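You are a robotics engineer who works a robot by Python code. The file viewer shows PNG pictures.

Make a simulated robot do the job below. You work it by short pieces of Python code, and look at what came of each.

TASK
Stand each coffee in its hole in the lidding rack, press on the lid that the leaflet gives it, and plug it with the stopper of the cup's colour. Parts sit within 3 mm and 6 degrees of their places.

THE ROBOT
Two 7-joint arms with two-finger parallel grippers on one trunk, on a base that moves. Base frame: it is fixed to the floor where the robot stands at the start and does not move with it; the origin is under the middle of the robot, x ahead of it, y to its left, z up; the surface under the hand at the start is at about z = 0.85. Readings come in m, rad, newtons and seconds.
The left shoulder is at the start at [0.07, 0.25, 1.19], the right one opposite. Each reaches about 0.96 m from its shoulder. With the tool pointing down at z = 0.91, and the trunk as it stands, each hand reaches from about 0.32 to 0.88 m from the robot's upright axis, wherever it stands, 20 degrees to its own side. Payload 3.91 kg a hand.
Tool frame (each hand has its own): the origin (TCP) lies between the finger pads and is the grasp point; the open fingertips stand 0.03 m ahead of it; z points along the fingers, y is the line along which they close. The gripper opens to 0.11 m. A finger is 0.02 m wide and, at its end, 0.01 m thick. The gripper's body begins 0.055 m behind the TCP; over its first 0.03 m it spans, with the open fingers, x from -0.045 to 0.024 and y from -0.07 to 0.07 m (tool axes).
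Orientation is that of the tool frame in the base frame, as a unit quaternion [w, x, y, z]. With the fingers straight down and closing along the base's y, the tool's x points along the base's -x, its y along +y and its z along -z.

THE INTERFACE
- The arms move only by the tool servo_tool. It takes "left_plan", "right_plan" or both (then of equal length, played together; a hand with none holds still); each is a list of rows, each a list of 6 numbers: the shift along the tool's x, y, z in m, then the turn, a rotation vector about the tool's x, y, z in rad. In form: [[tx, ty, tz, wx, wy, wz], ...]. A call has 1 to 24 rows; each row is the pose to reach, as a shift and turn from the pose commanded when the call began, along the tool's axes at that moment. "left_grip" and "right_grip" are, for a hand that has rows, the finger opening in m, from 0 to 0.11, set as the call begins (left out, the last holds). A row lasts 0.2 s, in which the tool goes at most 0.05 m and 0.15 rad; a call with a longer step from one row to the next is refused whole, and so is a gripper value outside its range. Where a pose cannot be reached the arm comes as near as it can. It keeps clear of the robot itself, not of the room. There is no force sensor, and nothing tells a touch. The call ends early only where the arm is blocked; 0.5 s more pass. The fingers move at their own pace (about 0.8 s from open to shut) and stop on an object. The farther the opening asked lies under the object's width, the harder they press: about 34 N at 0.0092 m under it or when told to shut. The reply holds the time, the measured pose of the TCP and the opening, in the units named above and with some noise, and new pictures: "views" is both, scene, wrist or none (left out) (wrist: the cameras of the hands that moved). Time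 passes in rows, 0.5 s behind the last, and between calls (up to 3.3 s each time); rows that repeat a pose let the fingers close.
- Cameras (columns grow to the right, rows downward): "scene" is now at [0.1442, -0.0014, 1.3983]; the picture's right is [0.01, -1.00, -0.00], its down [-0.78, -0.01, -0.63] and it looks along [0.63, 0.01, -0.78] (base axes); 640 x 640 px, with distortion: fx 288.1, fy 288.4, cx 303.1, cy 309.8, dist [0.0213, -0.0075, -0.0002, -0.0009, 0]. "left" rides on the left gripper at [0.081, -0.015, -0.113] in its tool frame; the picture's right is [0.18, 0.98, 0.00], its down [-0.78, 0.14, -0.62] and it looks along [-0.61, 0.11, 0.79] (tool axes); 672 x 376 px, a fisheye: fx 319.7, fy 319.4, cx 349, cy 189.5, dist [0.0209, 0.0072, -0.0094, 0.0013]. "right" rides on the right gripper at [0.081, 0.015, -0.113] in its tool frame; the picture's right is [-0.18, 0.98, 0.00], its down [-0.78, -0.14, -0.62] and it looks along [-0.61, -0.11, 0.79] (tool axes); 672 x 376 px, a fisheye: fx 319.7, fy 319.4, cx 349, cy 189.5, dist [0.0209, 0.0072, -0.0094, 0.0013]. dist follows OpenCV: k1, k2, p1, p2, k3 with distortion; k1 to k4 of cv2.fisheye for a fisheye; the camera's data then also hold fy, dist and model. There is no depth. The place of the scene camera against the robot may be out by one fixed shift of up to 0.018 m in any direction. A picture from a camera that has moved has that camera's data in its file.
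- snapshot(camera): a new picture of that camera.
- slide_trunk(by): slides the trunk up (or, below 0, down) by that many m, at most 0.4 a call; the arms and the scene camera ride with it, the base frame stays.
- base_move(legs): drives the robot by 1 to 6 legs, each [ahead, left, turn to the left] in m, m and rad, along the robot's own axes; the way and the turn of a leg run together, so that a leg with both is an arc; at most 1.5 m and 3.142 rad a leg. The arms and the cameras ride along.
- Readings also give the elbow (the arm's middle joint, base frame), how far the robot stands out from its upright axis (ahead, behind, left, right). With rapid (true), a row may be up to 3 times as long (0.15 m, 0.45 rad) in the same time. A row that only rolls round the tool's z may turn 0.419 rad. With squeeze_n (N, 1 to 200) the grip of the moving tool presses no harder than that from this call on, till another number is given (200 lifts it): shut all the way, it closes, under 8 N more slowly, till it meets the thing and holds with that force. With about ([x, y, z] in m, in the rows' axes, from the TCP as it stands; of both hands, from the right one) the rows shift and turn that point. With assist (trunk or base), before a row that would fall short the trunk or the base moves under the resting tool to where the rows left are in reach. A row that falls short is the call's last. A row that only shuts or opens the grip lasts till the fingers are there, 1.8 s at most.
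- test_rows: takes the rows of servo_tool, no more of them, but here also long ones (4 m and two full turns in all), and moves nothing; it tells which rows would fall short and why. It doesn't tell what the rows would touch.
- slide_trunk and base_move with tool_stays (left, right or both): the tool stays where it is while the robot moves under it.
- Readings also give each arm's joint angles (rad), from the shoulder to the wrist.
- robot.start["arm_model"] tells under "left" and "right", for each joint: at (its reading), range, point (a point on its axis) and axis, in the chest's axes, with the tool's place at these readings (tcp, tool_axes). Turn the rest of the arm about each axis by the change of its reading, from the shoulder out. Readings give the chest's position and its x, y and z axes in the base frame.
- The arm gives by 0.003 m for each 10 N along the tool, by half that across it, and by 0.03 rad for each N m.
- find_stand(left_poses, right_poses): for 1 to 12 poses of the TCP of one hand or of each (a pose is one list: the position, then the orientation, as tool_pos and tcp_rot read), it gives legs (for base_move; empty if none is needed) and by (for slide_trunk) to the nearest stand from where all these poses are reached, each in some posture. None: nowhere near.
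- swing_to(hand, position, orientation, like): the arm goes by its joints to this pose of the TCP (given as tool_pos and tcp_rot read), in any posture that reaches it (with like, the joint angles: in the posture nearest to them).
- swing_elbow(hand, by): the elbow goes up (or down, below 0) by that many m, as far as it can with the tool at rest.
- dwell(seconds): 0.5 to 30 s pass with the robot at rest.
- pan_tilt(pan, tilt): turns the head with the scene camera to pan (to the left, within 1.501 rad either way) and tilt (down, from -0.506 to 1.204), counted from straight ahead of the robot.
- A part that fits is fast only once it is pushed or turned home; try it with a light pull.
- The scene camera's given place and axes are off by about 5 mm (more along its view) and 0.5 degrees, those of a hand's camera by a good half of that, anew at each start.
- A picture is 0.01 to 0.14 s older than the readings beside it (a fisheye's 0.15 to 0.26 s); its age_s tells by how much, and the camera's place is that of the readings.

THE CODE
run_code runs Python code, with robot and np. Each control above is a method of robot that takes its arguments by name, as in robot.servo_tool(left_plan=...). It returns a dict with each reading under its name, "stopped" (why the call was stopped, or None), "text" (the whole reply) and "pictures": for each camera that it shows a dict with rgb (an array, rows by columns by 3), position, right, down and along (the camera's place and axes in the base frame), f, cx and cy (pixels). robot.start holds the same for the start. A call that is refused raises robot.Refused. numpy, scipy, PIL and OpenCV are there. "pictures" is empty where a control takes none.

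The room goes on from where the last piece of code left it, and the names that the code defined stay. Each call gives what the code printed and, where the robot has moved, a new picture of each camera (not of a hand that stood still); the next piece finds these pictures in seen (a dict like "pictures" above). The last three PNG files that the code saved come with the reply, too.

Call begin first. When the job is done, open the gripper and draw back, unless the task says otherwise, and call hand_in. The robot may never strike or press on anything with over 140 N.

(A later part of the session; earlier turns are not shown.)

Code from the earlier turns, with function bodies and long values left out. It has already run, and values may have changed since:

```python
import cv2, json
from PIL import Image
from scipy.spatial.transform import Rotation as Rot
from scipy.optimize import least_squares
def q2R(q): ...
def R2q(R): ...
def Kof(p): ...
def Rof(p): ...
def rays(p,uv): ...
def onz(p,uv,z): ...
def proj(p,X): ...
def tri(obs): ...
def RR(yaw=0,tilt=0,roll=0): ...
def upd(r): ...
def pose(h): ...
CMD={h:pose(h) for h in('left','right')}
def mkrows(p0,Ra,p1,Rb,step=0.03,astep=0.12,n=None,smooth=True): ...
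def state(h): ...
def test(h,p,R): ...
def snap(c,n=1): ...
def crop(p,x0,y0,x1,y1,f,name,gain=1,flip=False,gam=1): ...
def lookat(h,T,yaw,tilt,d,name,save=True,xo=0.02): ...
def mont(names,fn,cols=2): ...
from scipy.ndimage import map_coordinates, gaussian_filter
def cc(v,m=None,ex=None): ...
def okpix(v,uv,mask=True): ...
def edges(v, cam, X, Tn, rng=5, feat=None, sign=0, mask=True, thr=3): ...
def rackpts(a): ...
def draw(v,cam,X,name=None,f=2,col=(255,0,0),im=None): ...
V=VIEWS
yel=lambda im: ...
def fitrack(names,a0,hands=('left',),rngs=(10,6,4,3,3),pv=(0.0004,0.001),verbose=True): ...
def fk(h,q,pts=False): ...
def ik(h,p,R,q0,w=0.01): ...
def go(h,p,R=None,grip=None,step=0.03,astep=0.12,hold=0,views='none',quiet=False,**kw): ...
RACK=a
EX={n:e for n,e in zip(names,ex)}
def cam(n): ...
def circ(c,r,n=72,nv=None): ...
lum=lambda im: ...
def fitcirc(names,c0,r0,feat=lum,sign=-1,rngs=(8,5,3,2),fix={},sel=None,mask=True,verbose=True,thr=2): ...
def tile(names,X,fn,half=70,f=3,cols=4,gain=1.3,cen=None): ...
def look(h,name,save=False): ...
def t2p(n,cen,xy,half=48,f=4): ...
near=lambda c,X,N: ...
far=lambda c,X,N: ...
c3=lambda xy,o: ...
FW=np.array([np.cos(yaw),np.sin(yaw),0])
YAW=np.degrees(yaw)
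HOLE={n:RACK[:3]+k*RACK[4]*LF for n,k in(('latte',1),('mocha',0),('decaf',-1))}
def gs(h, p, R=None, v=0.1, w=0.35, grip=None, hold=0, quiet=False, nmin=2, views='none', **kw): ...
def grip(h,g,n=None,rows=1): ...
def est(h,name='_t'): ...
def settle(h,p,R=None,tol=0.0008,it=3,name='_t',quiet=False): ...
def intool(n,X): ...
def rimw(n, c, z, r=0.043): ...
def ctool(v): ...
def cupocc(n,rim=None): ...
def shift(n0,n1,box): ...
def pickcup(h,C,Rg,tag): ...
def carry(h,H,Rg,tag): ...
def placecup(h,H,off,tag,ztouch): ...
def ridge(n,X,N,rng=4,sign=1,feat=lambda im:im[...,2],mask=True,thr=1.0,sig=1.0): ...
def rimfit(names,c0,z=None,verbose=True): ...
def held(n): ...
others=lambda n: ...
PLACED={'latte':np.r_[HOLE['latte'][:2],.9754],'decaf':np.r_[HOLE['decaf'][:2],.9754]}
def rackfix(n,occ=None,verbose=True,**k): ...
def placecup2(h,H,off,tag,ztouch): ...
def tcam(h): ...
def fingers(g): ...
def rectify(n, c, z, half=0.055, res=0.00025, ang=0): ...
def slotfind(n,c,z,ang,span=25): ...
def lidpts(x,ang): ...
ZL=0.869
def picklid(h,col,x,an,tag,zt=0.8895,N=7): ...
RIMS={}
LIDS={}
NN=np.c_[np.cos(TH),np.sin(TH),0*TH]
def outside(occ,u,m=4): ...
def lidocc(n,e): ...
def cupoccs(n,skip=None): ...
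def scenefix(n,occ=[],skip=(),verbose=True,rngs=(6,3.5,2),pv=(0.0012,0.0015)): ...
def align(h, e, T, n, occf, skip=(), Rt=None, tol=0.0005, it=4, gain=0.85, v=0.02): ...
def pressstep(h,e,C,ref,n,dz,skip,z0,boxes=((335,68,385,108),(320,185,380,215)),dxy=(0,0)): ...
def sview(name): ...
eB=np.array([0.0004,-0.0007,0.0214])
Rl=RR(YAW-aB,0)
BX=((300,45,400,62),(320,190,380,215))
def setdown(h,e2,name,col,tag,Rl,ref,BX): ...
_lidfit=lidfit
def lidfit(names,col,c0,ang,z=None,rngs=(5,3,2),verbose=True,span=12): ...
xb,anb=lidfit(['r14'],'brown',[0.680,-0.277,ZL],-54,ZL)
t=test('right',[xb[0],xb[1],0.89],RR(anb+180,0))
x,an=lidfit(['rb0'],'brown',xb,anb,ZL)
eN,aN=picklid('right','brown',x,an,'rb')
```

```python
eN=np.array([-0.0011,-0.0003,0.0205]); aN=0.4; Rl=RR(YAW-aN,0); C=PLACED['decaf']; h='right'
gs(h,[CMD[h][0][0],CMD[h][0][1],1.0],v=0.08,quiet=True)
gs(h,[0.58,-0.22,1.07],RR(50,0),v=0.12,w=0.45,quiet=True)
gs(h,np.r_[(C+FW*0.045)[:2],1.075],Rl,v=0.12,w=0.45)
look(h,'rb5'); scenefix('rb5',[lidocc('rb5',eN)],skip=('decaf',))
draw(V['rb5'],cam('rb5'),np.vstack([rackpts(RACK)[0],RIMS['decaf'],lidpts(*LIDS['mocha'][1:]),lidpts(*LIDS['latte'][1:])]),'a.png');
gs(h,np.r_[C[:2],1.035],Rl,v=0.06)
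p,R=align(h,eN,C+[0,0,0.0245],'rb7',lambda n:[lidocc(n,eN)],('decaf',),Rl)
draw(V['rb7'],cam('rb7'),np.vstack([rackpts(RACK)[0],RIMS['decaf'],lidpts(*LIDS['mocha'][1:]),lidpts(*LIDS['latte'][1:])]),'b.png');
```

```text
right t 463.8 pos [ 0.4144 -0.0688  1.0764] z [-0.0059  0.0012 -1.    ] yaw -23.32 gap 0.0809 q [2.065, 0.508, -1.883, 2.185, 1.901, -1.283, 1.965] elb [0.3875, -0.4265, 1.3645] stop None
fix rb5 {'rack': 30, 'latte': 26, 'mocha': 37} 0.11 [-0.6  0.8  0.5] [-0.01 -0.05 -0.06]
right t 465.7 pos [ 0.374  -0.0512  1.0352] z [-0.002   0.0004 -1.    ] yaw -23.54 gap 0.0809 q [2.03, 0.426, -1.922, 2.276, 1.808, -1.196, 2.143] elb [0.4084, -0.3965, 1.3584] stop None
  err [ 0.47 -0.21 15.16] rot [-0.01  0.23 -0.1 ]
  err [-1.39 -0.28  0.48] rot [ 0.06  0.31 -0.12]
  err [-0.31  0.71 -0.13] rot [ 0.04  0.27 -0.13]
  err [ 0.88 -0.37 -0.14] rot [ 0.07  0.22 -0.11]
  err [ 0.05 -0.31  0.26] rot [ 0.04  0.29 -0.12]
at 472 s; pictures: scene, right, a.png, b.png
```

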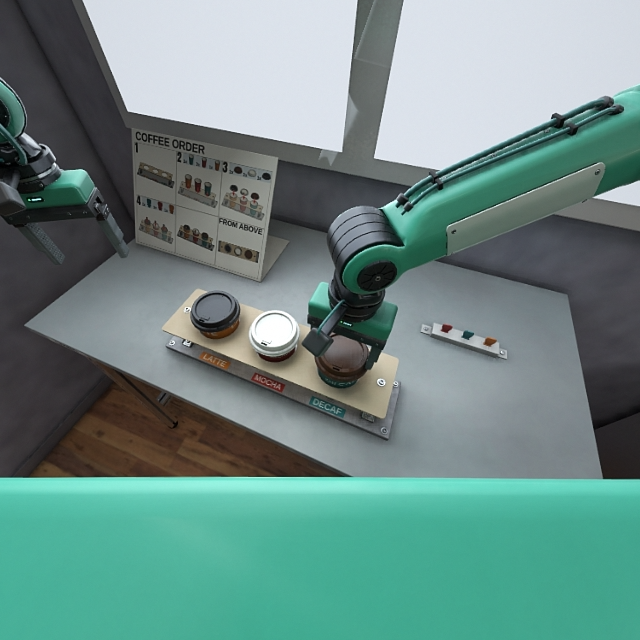

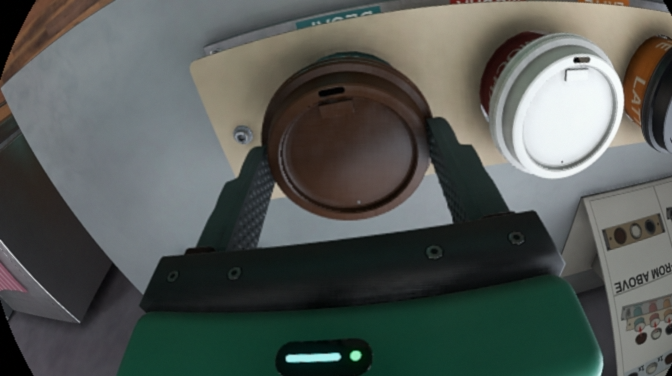

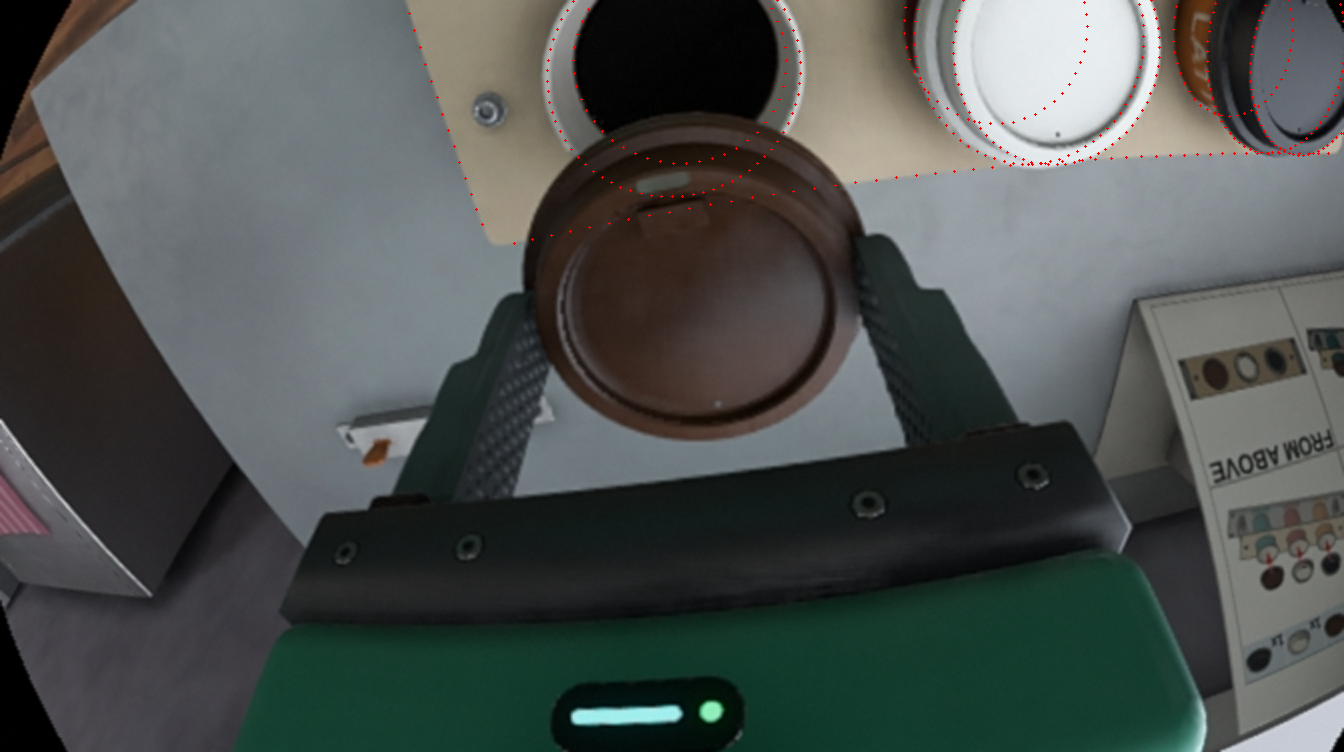

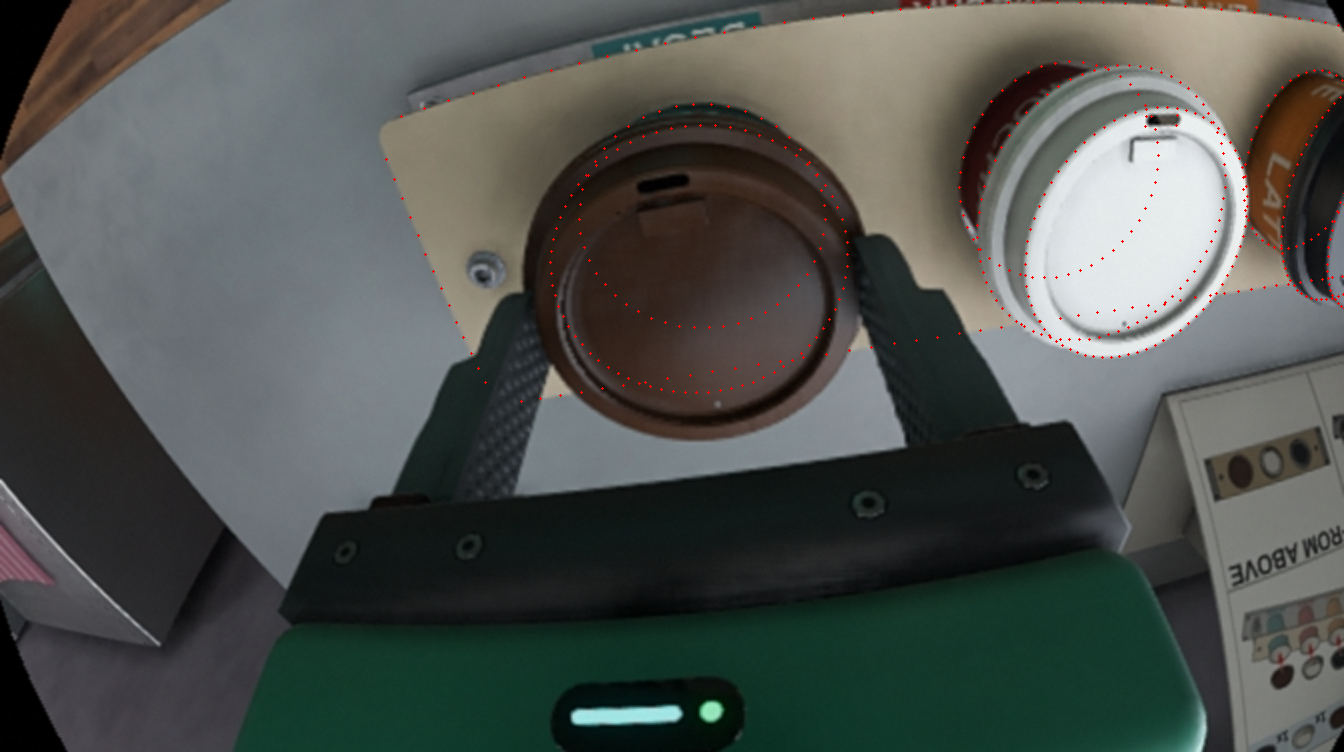

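```python
z0=p[2]-CMD[h][0][2]; print(z0); d=np.zeros(3); lag=0
BX=((312,80,360,118),(320,195,380,222))
for i in range(14):
    lag,d=pressstep(h,eN,C,'rb7','rbp%d'%i,0.002,('decaf',),z0,BX,dxy=-d[:2]*0.0005 if np.hypot(*d[:2])>0.6 and lag<1 else (0,0))
    if lag>9: break
assert d[2]<14.2
lag,d=pressstep(h,eN,C,'rb7','rbq0',-(lag+0.5)/1000,('decaf',),z0,BX); sview('s0')
lag,d=pressstep(h,eN,C,'rb7','rbq1',-0.004,('decaf',),z0,BX)
lag,d=pressstep(h,eN,C,'rb7','rbq2',-0.006,('decaf',),z0,BX); sview('s1')
Image.fromarray(np.hstack([crop(V[n],302,328,382,398,9,None,1.9) for n in('s0','s1')])).save('a.png')
```

```text
0.0010395811246899367
rbp0 lid-cup [-0.2 -0.3 22.2] lag -0.6 lag(read) -0.6 slip [array([ 0., -0.], dtype=float32), array([-0.1,  0. ], dtype=float32)] gap 0.0809 tilt [-0.3  0. ]
rbp1 lid-cup [ 0.9 -0.3 20.7] lag -0.0 lag(read) 0.5 slip [array([ 0., -0.], dtype=float32), array([-0.,  0.], dtype=float32)] gap 0.0809 tilt [-0.2 -0. ]
rbp2 lid-cup [-0.1 -0.4 18.8] lag 0.1 lag(read) -0.6 slip [array([ 0.1, -0. ], dtype=float32), array([ 0.1, -0. ], dtype=float32)] gap 0.0809 tilt [-0.3  0. ]
rbp3 lid-cup [-0.8 -0.4 16.9] lag 0.2 lag(read) 0.1 slip [array([ 0., -0.], dtype=float32), array([ 0.1, -0. ], dtype=float32)] gap 0.0809 tilt [-0.2  0.1]
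rbp4 lid-cup [-0.   0.5 14.5] lag -0.3 lag(read) -0.3 slip [array([0., 0.], dtype=float32), array([ 0., -0.], dtype=float32)] gap 0.0809 tilt [-0.3  0. ]
rbp5 lid-cup [ 0.2  0.5 13.8] lag 1.1 lag(read) 1.1 slip [array([ 0.1, -0.1], dtype=float32), array([0.1, 0. ], dtype=float32)] gap 0.0809 tilt [-0.1  0.2]
rbp6 lid-cup [-0.   0.6 13.6] lag 2.8 lag(read) 2.8 slip [array([0.1, 0.1], dtype=float32), array([0.1, 0.1], dtype=float32)] gap 0.0809 tilt [-0.1  0.1]
rbp7 lid-cup [-0.5  0.4 12.5] lag 3.7 lag(read) 2.6 slip [array([-0.2,  1.5], dtype=float32), array([0.2, 1.5], dtype=float32)] gap 0.081 tilt [ 0.2 -0.1]
rbp8 lid-cup [-0.5  0.4 12.5] lag 5.7 lag(read) 4.5 slip [array([-0.1,  1.4], dtype=float32), array([0.3, 1.6], dtype=float32)] gap 0.081 tilt [ 0.2 -0.1]
rbp9 lid-cup [-0.4  0.5 12.4] lag 7.6 lag(read) 6.4 slip [array([0. , 1.5], dtype=float32), array([0.4, 1.7], dtype=float32)] gap 0.081 tilt [ 0.1 -0.1]
rbp10 lid-cup [-0.4  0.5 12.3] lag 9.6 lag(read) 8.4 slip [array([-0.1,  1.6], dtype=float32), array([0.4, 1.8], dtype=float32)] gap 0.0809 tilt [ 0.1 -0.1]
rbq0 lid-cup [-0.2  0.6 12.7] lag -0.2 lag(read) -1.3 slip [array([-0. ,  1.3], dtype=float32), array([0.4, 1.6], dtype=float32)] gap 0.0809 tilt [-0.1 -0. ]
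rbq1 lid-cup [ 0.7  1.3 15.4] lag -1.4 lag(read) -2.1 slip [array([-0. ,  1.3], dtype=float32), array([0.2, 1.6], dtype=float32)] gap 0.0809 tilt [-0.1 -0.1]
rbq2 lid-cup [ 1.   0.1 20.6] lag -2.3 lag(read) -2.4 slip [array([0.1, 1.3], dtype=float32), array([0.4, 1.6], dtype=float32)] gap 0.0809 tilt [-0.1 -0. ]
at 489 s; pictures: scene, right, a.png
```

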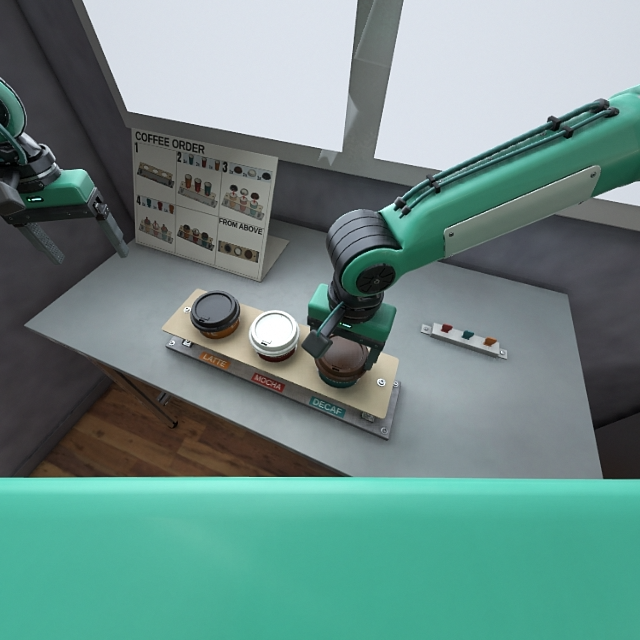

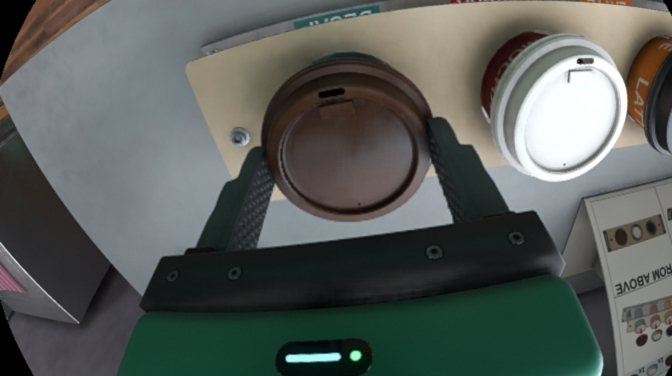

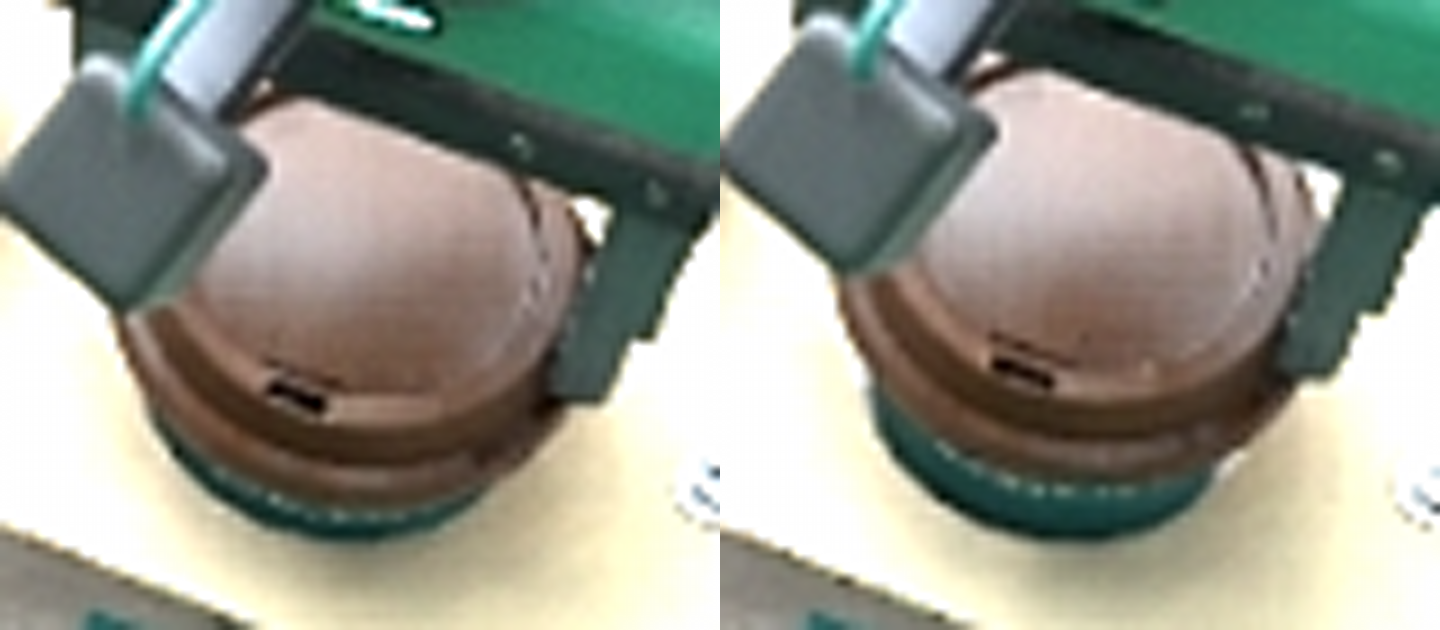

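```python
setdown('right',eN+[0,0,-0.0013],'decaf','brown','rb',Rl,'rbq2',BX)
gs(h,[0.45,-0.25,1.07],RR(-23,0),v=0.14,w=0.45,quiet=True)
gs(h,[0.492,-0.350,0.955],RR(-23,0),v=0.10,w=0.45,grip=0.06); look(h,'rs0')
gs(h,[0.492,-0.350,0.955],RR(67,0),v=0.10,w=0.45); look(h,'rs1')
Image.fromarray(np.vstack([crop(V['rs0'],220,50,480,190,5,None,1.2),crop(V['rs1'],220,30,480,200,5,None,1.2)])).save('b.png')
```

```text
err [-0.98  0.08  5.32] rot [-0.02  0.07 -0.15]
  err [-0.64 -0.17  0.68] rot [-0.03  0.1  -0.14]
  err [ 0.58 -0.25  0.03] rot [-0.02  0.06 -0.15]
  err [-0.85  0.8   0.71] rot [-0.09  0.08 -0.17]
rbs lid-cup [-0.5  0.4 13.9] lag 1.7 lag(read) 1.7 slip [array([-0.1, -0.1], dtype=float32), array([ 0.1, -0.1], dtype=float32)] gap 0.0809 tilt [-0.1  0. ]
right t 495.4 pos [ 0.3755 -0.0517  1.008 ] z [-0.0004 -0.002  -1.    ] yaw -23.65 gap 0.0921 q [1.986, 0.407, -1.967, 2.276, 1.73, -1.162, 2.175] elb [0.4166, -0.3895, 1.3463] stop None
right t 497.0 pos [ 0.3752 -0.0507  1.0674] z [-0.0004 -0.002  -1.    ] yaw -23.65 gap 0.0898 q [2.079, 0.44, -1.871, 2.26, 1.892, -1.239, 2.11] elb [0.3973, -0.4047, 1.3705] stop None
fix rbt {'rack': 39, 'latte': 35, 'mocha': 56} 0.12 [-0.9  0.3 -0.2] [-0.08  0.01 -0.02]
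lid [ 0.3756 -0.0529  0.989   0.0398] n 56 med 0.08 slot [[156.9297, 0.037, 47.9862]]
[-0.2618 -0.0852 13.6   ] -2.842170943040401e-14
right t 501.6 pos [ 0.4944 -0.3499  0.9557] z [-0.0035  0.0028 -1.    ] yaw -22.96 gap 0.0594 q [1.951, 1.138, -2.166, 2.049, 1.6, -1.278, 1.262] elb [0.2441, -0.6073, 1.2542] stop None
right t 505.8 pos [ 0.4904 -0.3494  0.9556] z [ 0.0022  0.0039 -1.    ] yaw 67.0 gap 0.0594 q [1.913, 1.152, -2.131, 2.061, 1.576, -1.285, -0.298] elb [0.2415, -0.609, 1.2478] stop None
at 506 s; pictures: scene, right, a.png, b.png
```

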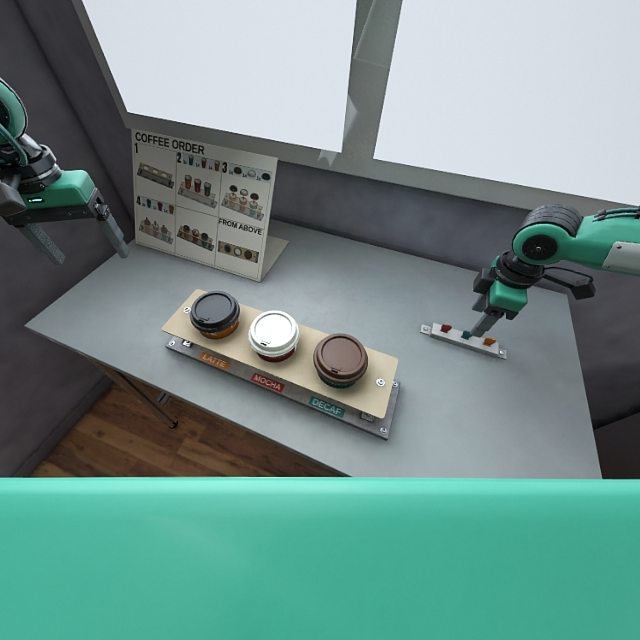

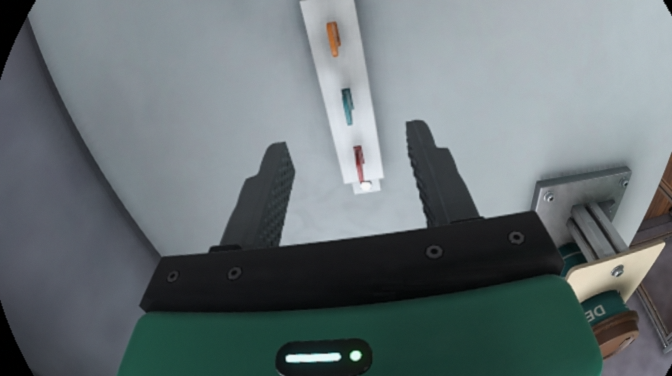

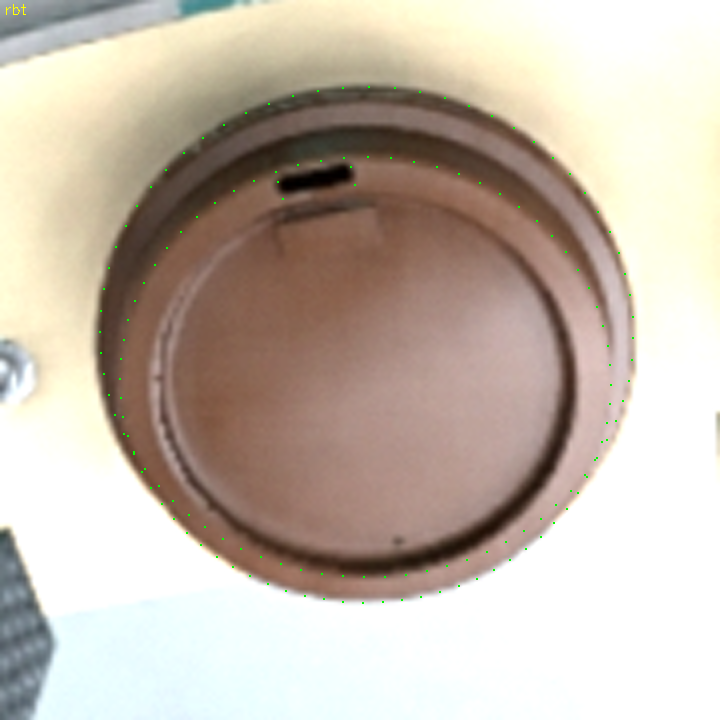

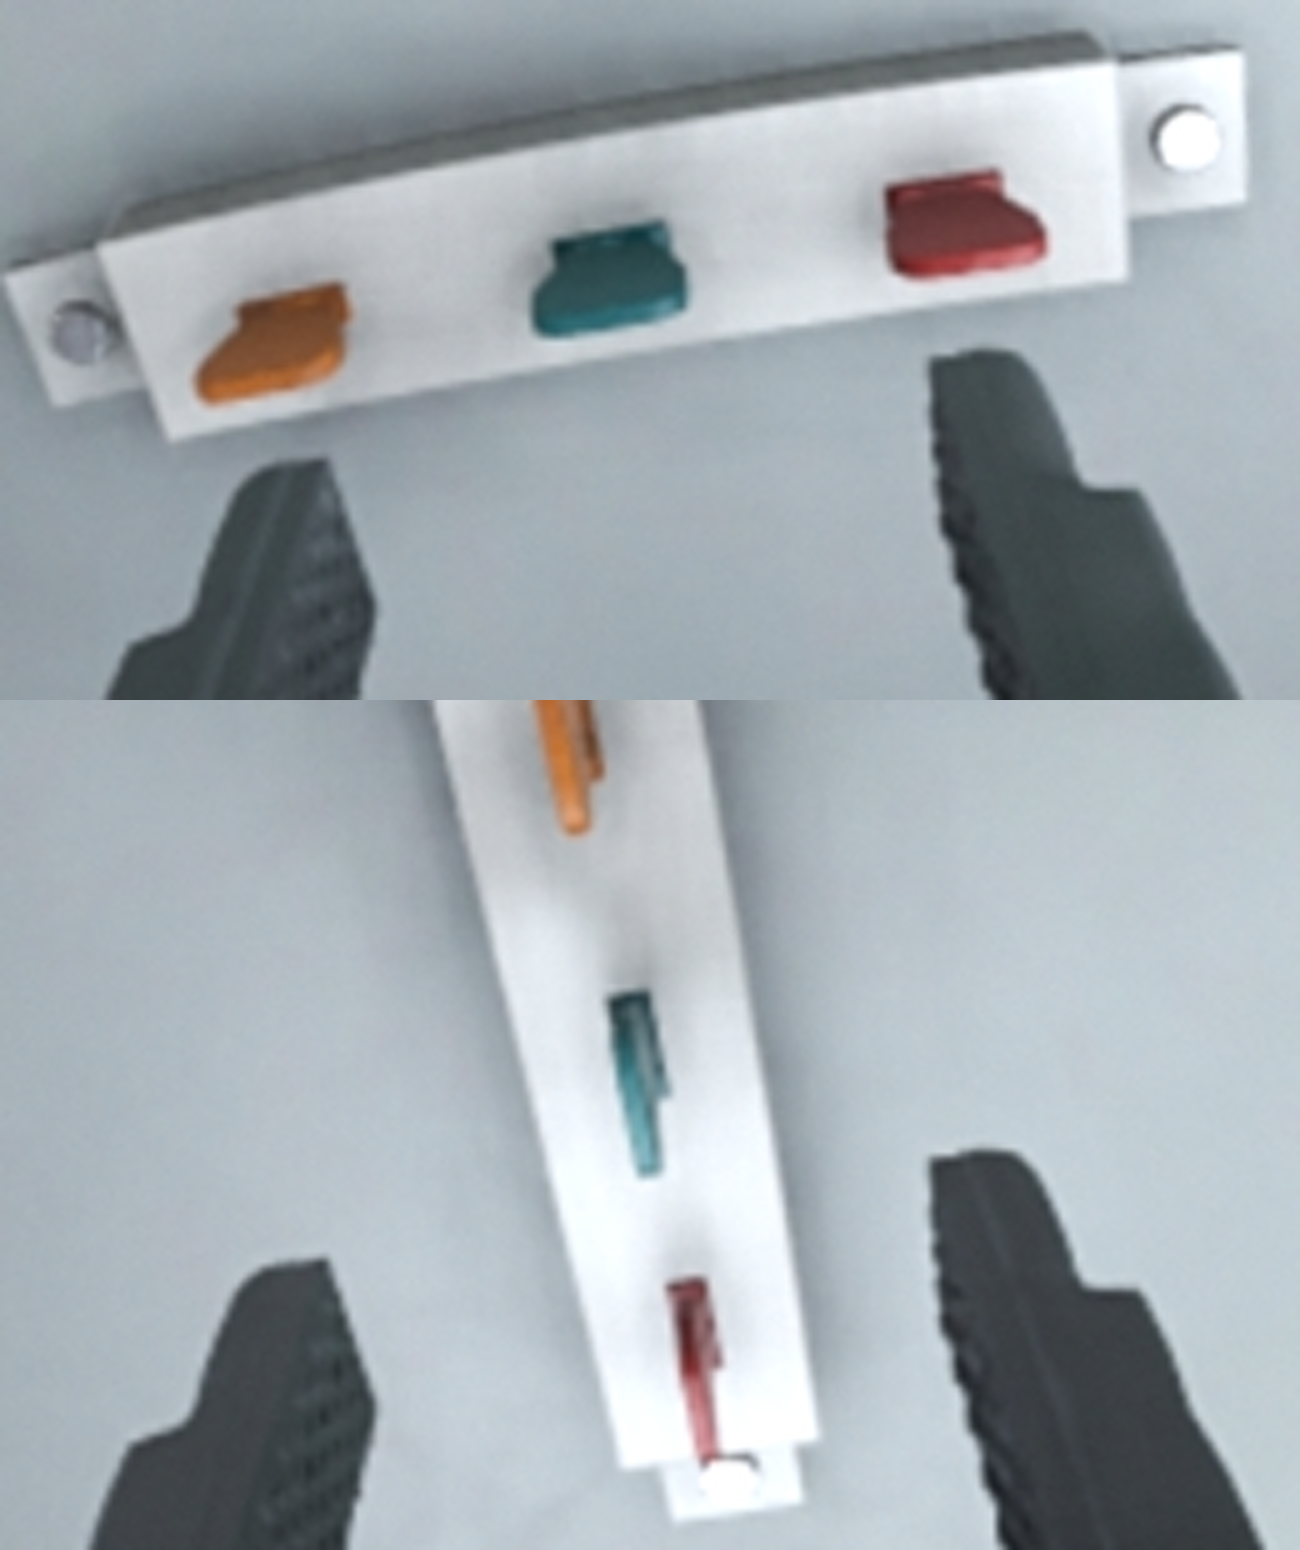

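```python
a5=lambda xy:(np.array(xy)+.5)/5-.5+(220,50); b5=lambda xy:(np.array(xy)-[0,700]+.5)/5-.5+(220,30)
A,B=cam('rs0'),cam('rs1')
print(tri([(A,a5((1128,278))),(B,b5((618,1468))),(cam('r15'),(438,75.5))]))
print(tri([(A,a5((1113,62))),(B,b5((818,1440))),(cam('r15'),(434.5,33))]))
Image.fromarray(np.vstack([crop(V['rbd'],530,110,672,230,9,None,1.5),crop(V['rs1'],300,10,442,130,9,None,1.2)[:600]])).save('a.png')
for n in('r15','rs0','rs1','rb0','rbd','r16','r19'): print(n,cam(n)['position'])
```

```text
(array([ 0.532 , -0.2937,  0.8623]), [0.37845324523180285, 0.14804332767095466, 0.49875736632497014])
(array([ 0.502 , -0.2815,  0.8635]), [0.26731480645186717, 0.09811440311523682, 0.3569818744685958])
r15 [ 0.4386 -0.31    1.0863]
rs0 [ 0.4245 -0.3028  1.0674]
rs1 [ 0.4419 -0.4192  1.0666]
rb0 [ 0.7127 -0.3547  1.0416]
rbd [ 0.717  -0.3537  1.0322]
r16 [ 0.268  -0.288   1.1515]
r19 [ 0.3049 -0.3488  1.0819]
at 506 s; pictures: a.png
```

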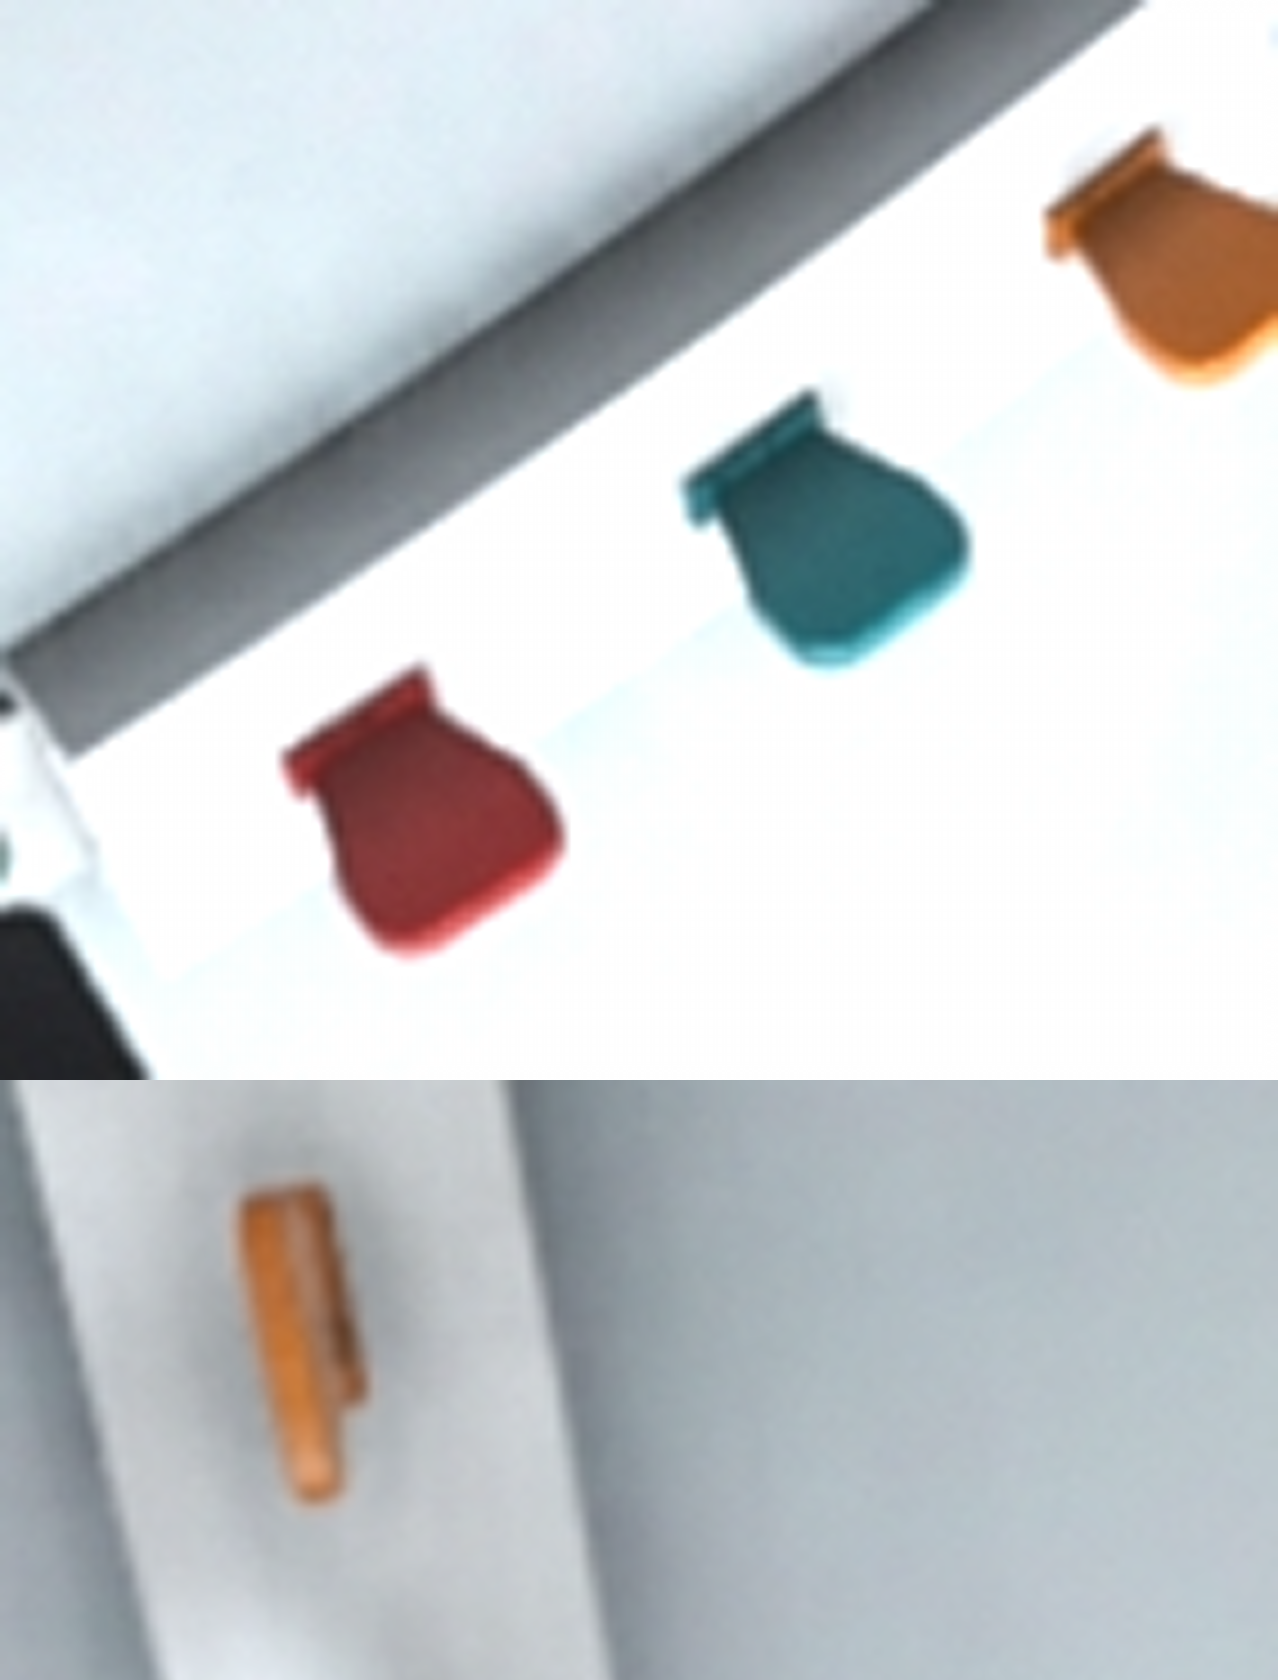

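```python
from scipy.spatial import ConvexHull
CH={'red':1,'teal':0,'orange':2}
def contour(n,col,box,f=6,frac=0.5):
    x0,y0,x1,y1=[int(b) for b in box]; x0=max(x0,0);y0=max(y0,0)
    im=V[n]['rgb'][y0:y1,x0:x1]; F=im[...,CH[col]]
    sat=im.max(2)-im.min(2); m=sat>0.5*sat.max()
    fg=np.median(F[m]); ring=cv2.dilate(m.astype(np.uint8),np.ones((7,7)))>cv2.dilate(m.astype(np.uint8),np.ones((5,5))); bg=np.median(F[ring])
    U=cv2.resize(F,None,fx=f,fy=f,interpolation=cv2.INTER_CUBIC); M=cv2.resize(cv2.dilate(m.astype(np.uint8),np.ones((5,5))),None,fx=f,fy=f,interpolation=cv2.INTER_NEAREST)
    cs,_=cv2.findContours(((U<fg+(bg-fg)*frac)&(M>0)).astype(np.uint8),cv2.RETR_EXTERNAL,cv2.CHAIN_APPROX_NONE)
    c=max(cs,key=len)[::4,0].astype(float)
    return (c+.5)/f-.5+[x0,y0]
def stparts(g):
    Lf,Wf,Hf,wb,wm,hm,Ht,rc,t=g
    fl=np.array([[a*Lf/2,b*Wf/2,c*Hf] for a in(-1,1) for b in(-1,1) for c in(0,1)])
    pr=[(wb/2,Hf),(wm/2,hm)]+[(wm/2-rc+rc*np.cos(a),Ht-rc+rc*np.sin(a)) for a in np.linspace(0,np.pi/2,5)]
    tab=np.array([[a*u,b*t/2,z] for a in(-1,1) for b in(-1,1) for u,z in pr])
    return [fl,tab]
def sdhull(P,u):
    e=ConvexHull(P).equations; return (u@e[:,:2].T+e[:,2]).max(1)
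def stworld(c,yaw,g):
    Rz=Rot.from_euler('z',yaw).as_matrix(); return [np.array(c)+P@Rz.T for P in stparts(g)]
def sdst(cm,parts,u): return np.min([sdhull(proj(cm,P),u) for P in parts],0)
G=np.array([.015,.005,.0015,.012,.018,.012,.021,.004,.003]); yawS=np.radians(67.5)
sv=['r15','rs0','rs1','rb0','rbd']
SC={k:onz(cam('rs0'),[a5(xy)],.8635)[0] for k,xy in(('orange',(293,312)),('teal',(610,248)),('red',(945,196)))};print(SC)
CT={}
for n in sv:
    for k in SC:
        u=proj(cam(n),np.vstack(stworld(SC[k],yawS,G))); b=np.r_[u.min(0)-7,u.max(0)+8]
        if b[2]<668 and b[1]>0: CT[n,k]=contour(n,k,b)
ks=list(SC)
def un(x): return x[:9],x[9],x[10],x[11:17].reshape(3,2),x[17:].reshape(-1,3)
def res(x):
    g,z,yw,c,e=un(x); o=[]
    cms={n:cc(V[n],None,np.r_[e[i],0,0,0]) for i,n in enumerate(sv)}
    for (n,k),u in CT.items(): o.append(sdst(cms[n],stworld(np.r_[c[ks.index(k)],z],yw,g),u)/0.5)
    return np.concatenate(o+[e.ravel()/0.0007,(g-G)/0.003,[(z-.863)/0.001]])
x0=np.r_[G,.863,yawS,np.array([SC[k][:2] for k in ks]).ravel(),np.zeros(15)]
so=least_squares(res,x0,loss='soft_l1',x_scale=1e-3,max_nfev=60); g,zS,yawS,c,e=un(so.x)
print('G mm',g*1000,'z',zS,'yaw',np.degrees(yawS),c,e*1000,np.median(abs(so.fun))*.5)
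G=g; SC={k:np.r_[c[i],zS] for i,k in enumerate(ks)}
for i,n in enumerate(sv): EX[n]=np.r_[e[i],0,0,0]
Image.fromarray(np.vstack([tile(['rs0','rs1','rbd'],np.vstack(stworld(SC[k],yawS,G)),None,half=24,f=10,gain=1.1) for k in ks])).save('a.png')
```

```text
{'orange': array([ 0.4715, -0.3942,  0.8635]), 'teal': array([ 0.4889, -0.3522,  0.8635]), 'red': array([ 0.507 , -0.3102,  0.8635])}
G mm [14.4253  3.544   7.6272 -0.     19.2195 13.8987 24.693   4.5634  1.8035] z 0.8644738348293496 yaw 67.59402445355838 [[ 0.4707 -0.3932]
 [ 0.4883 -0.3523]
 [ 0.5059 -0.311 ]] [[-0.8118 -0.0574  0.9067]
 [-0.0412 -0.7568 -0.2214]
 [ 0.4142  1.3046 -1.7614]
 [ 0.3232  0.0928  0.8161]
 [ 0.7907 -0.3439 -1.0179]] 0.4183213968940436
at 506 s; pictures: a.png
```

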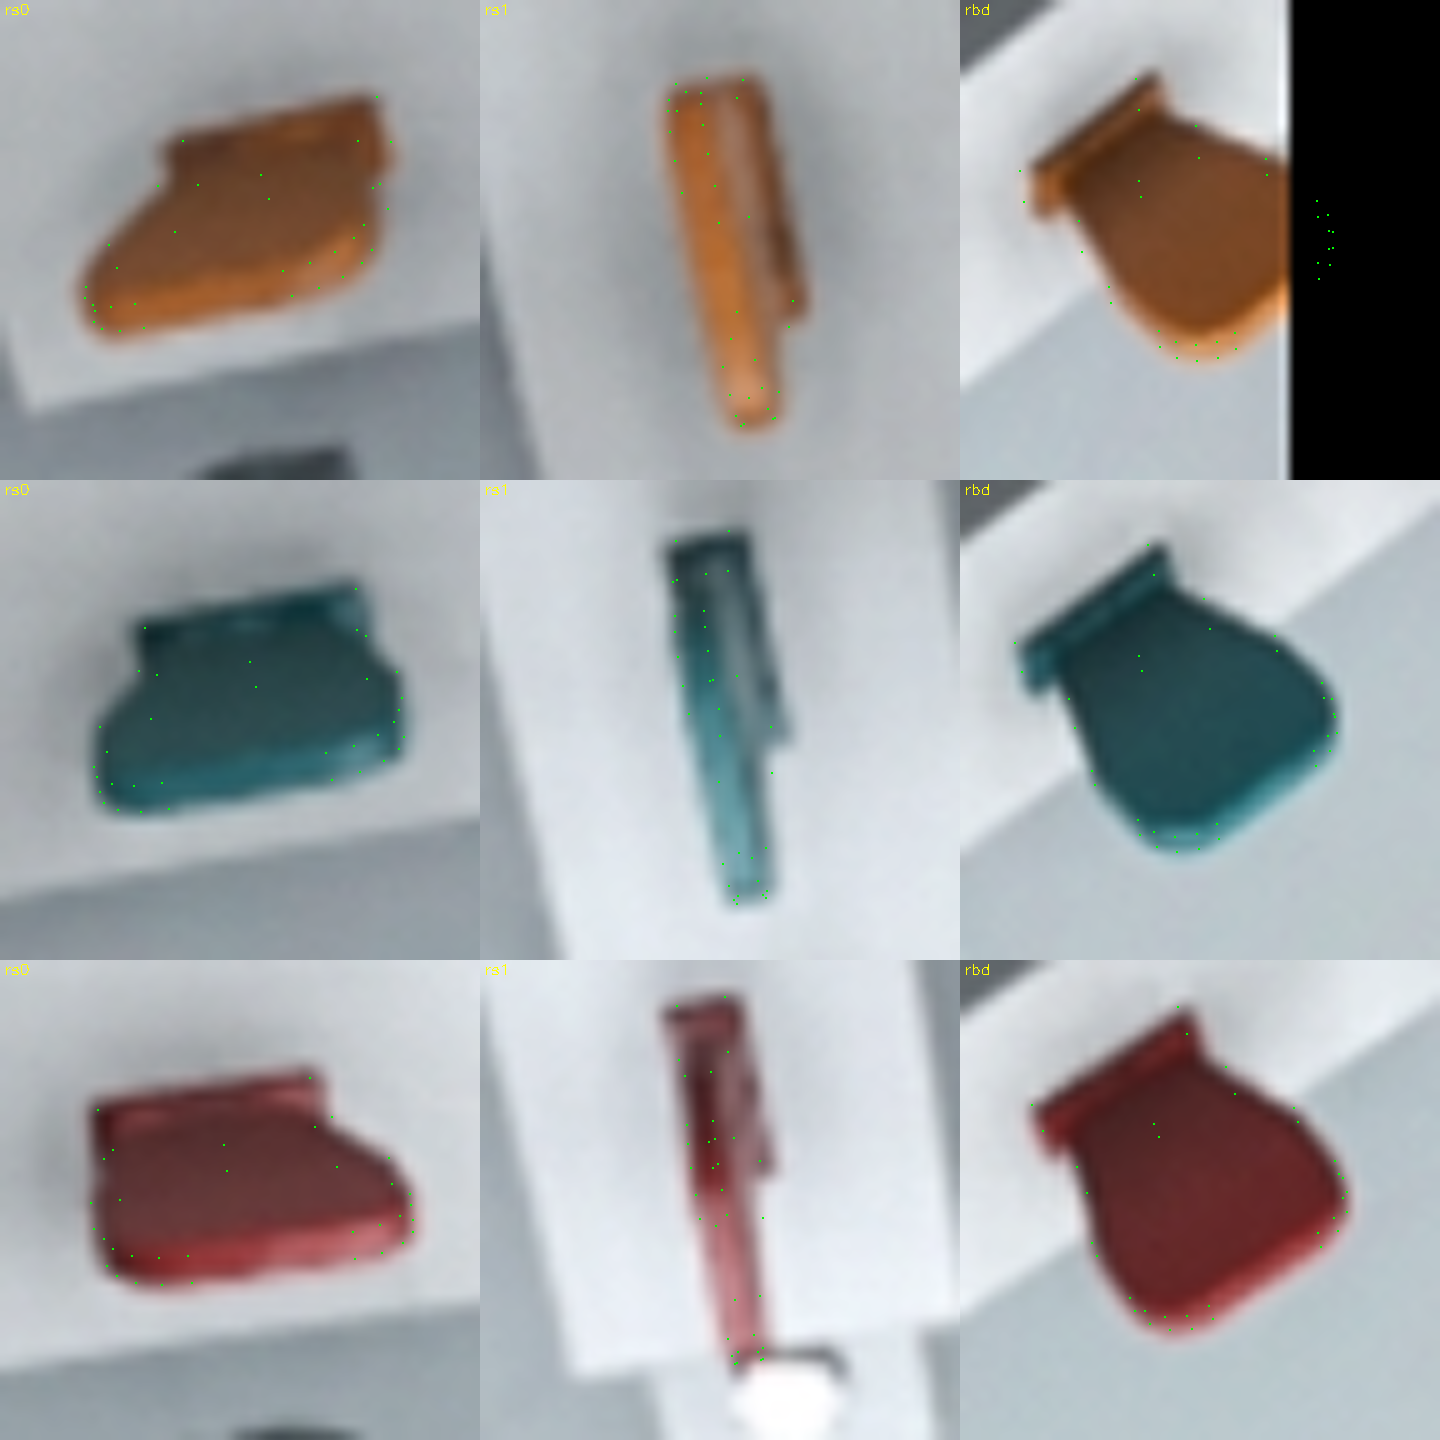

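```python
def contour(n,col,box,f=6,frac=0.5):
    x0,y0,x1,y1=[int(b) for b in box]; x0=max(x0,0);y0=max(y0,0)
    im=V[n]['rgb'][y0:y1,x0:x1]; F=im[...,CH[col]]
    sat=im.max(2)-im.min(2); m=(sat>0.55*sat.max()).astype(np.uint8)
    near_=cv2.dilate(m,np.ones((7,7)))
    bgm=(near_==0).astype(np.float32); bg=gaussian_filter(F*bgm,2.5)/np.maximum(gaussian_filter(bgm,2.5),1e-6)
    core=((F<0.72*bg)&(near_>0)).astype(np.uint8); core=cv2.erode(core,np.array([[0,1,0],[1,1,1],[0,1,0]],np.uint8)).astype(np.float32)
    fg=gaussian_filter(F*core,0.8)/np.maximum(gaussian_filter(core,0.8),1e-9)
    fg=np.where(gaussian_filter(core,0.8)>1e-5,fg,np.median(F[m>0]))
    al=np.where(near_>0,(bg-F)/np.maximum(bg-fg,10),0).astype(np.float32)
    U=cv2.resize(al,None,fx=f,fy=f,interpolation=cv2.INTER_CUBIC)
    cs,_=cv2.findContours((U>frac).astype(np.uint8),cv2.RETR_EXTERNAL,cv2.CHAIN_APPROX_NONE)
    c=max(cs,key=len)[::4,0].astype(float)
    return (c+.5)/f-.5+[x0,y0]
G=np.array([.015,.005,.0015,.012,.019,.016,.025,.0045,.0025]); GS=np.array([2,2,.3,2,2,3,3,1,1])*1e-3
for n in sv: EX.pop(n)
CT={}
for n in sv:
    for k in SC:
        u=proj(cam(n),np.vstack(stworld(SC[k],yawS,G))); b=np.r_[u.min(0)-9,u.max(0)+10]
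        if b[2]<672 and b[1]>0: CT[n,k]=contour(n,k,b)
def res(x):
    g,z,yw,c,e=un(x); o=[]
    cms={n:cc(V[n],None,np.r_[e[i],0,0,0]) for i,n in enumerate(sv)}
    for (n,k),u in CT.items(): o.append(sdst(cms[n],stworld(np.r_[c[ks.index(k)],z],yw,g),u)/0.5)
    return np.concatenate(o+[e.ravel()/0.0005,(g-G)/GS*3,[(z-.863)/0.0005]])
x0=np.r_[G,.863,yawS,np.array([SC[k][:2] for k in ks]).ravel(),np.zeros(15)]
so=least_squares(lambda x:(lambda r:np.r_[np.sign(r[:-25])*np.sqrt(np.log1p(r[:-25]**2)),r[-25:]])(res(x)),x0,x_scale=1e-3,max_nfev=60); g,zS,yawS,c,e=un(so.x)
print('G mm',g*1000,'z',zS,'yaw',np.degrees(yawS),c,e*1000,np.median(abs(so.fun))*.5)
G=g; SC={k:np.r_[c[i],zS] for i,k in enumerate(ks)}
for i,n in enumerate(sv): EX[n]=np.r_[e[i],0,0,0]
def tile2(n,parts,half=24,f=10,gain=1.1,ct=None,cen=None,extra=None):
    c=cam(n); us=[proj(c,P) for P in parts]; m=(np.vstack(us).mean(0) if cen is None else np.array(cen)).round().astype(int); x0,y0=m-half
    im=np.pad(np.clip(V[n]['rgb']*gain,0,255).astype(np.uint8),((400,400),(400,400),(0,0)))
    im=cv2.resize(im[y0+400:y0+400+2*half,x0+400:x0+400+2*half],None,fx=f,fy=f,interpolation=cv2.INTER_CUBIC)
    T=lambda u:((u-[x0,y0]+.5)*f-.5)
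    for u in us: cv2.polylines(im,[cv2.convexHull(T(u).round().astype(np.int32))],True,(0,255,0),1)
    if ct is not None:
        for q in T(ct).round().astype(int): cv2.circle(im,tuple(int(a) for a in q),1,(255,0,255),-1)
    cv2.putText(im,n,(4,14),0,.5,(255,255,0)); return im
Image.fromarray(np.vstack([np.hstack([tile2(n,stworld(SC[k],yawS,G),ct=CT.get((n,k))) for n in('rs0','rs1','rbd')]) for k in ks])).save('a.png')
```

```text
G mm [15.5409  5.2717  1.5341  9.423  19.449  14.4236 23.6806  4.5562  2.4976] z 0.8647572689272205 yaw 66.82700116565958 [[ 0.4707 -0.3935]
 [ 0.4883 -0.3521]
 [ 0.5059 -0.3107]] [[-0.8655 -0.0681  0.3748]
 [-0.3403 -0.4641 -0.1647]
 [-0.1145  0.5645 -0.5422]
 [ 0.5026  0.1998  0.1899]
 [ 0.8179 -0.2334 -1.6148]] 0.20427048281595714
at 506 s; pictures: a.png
```

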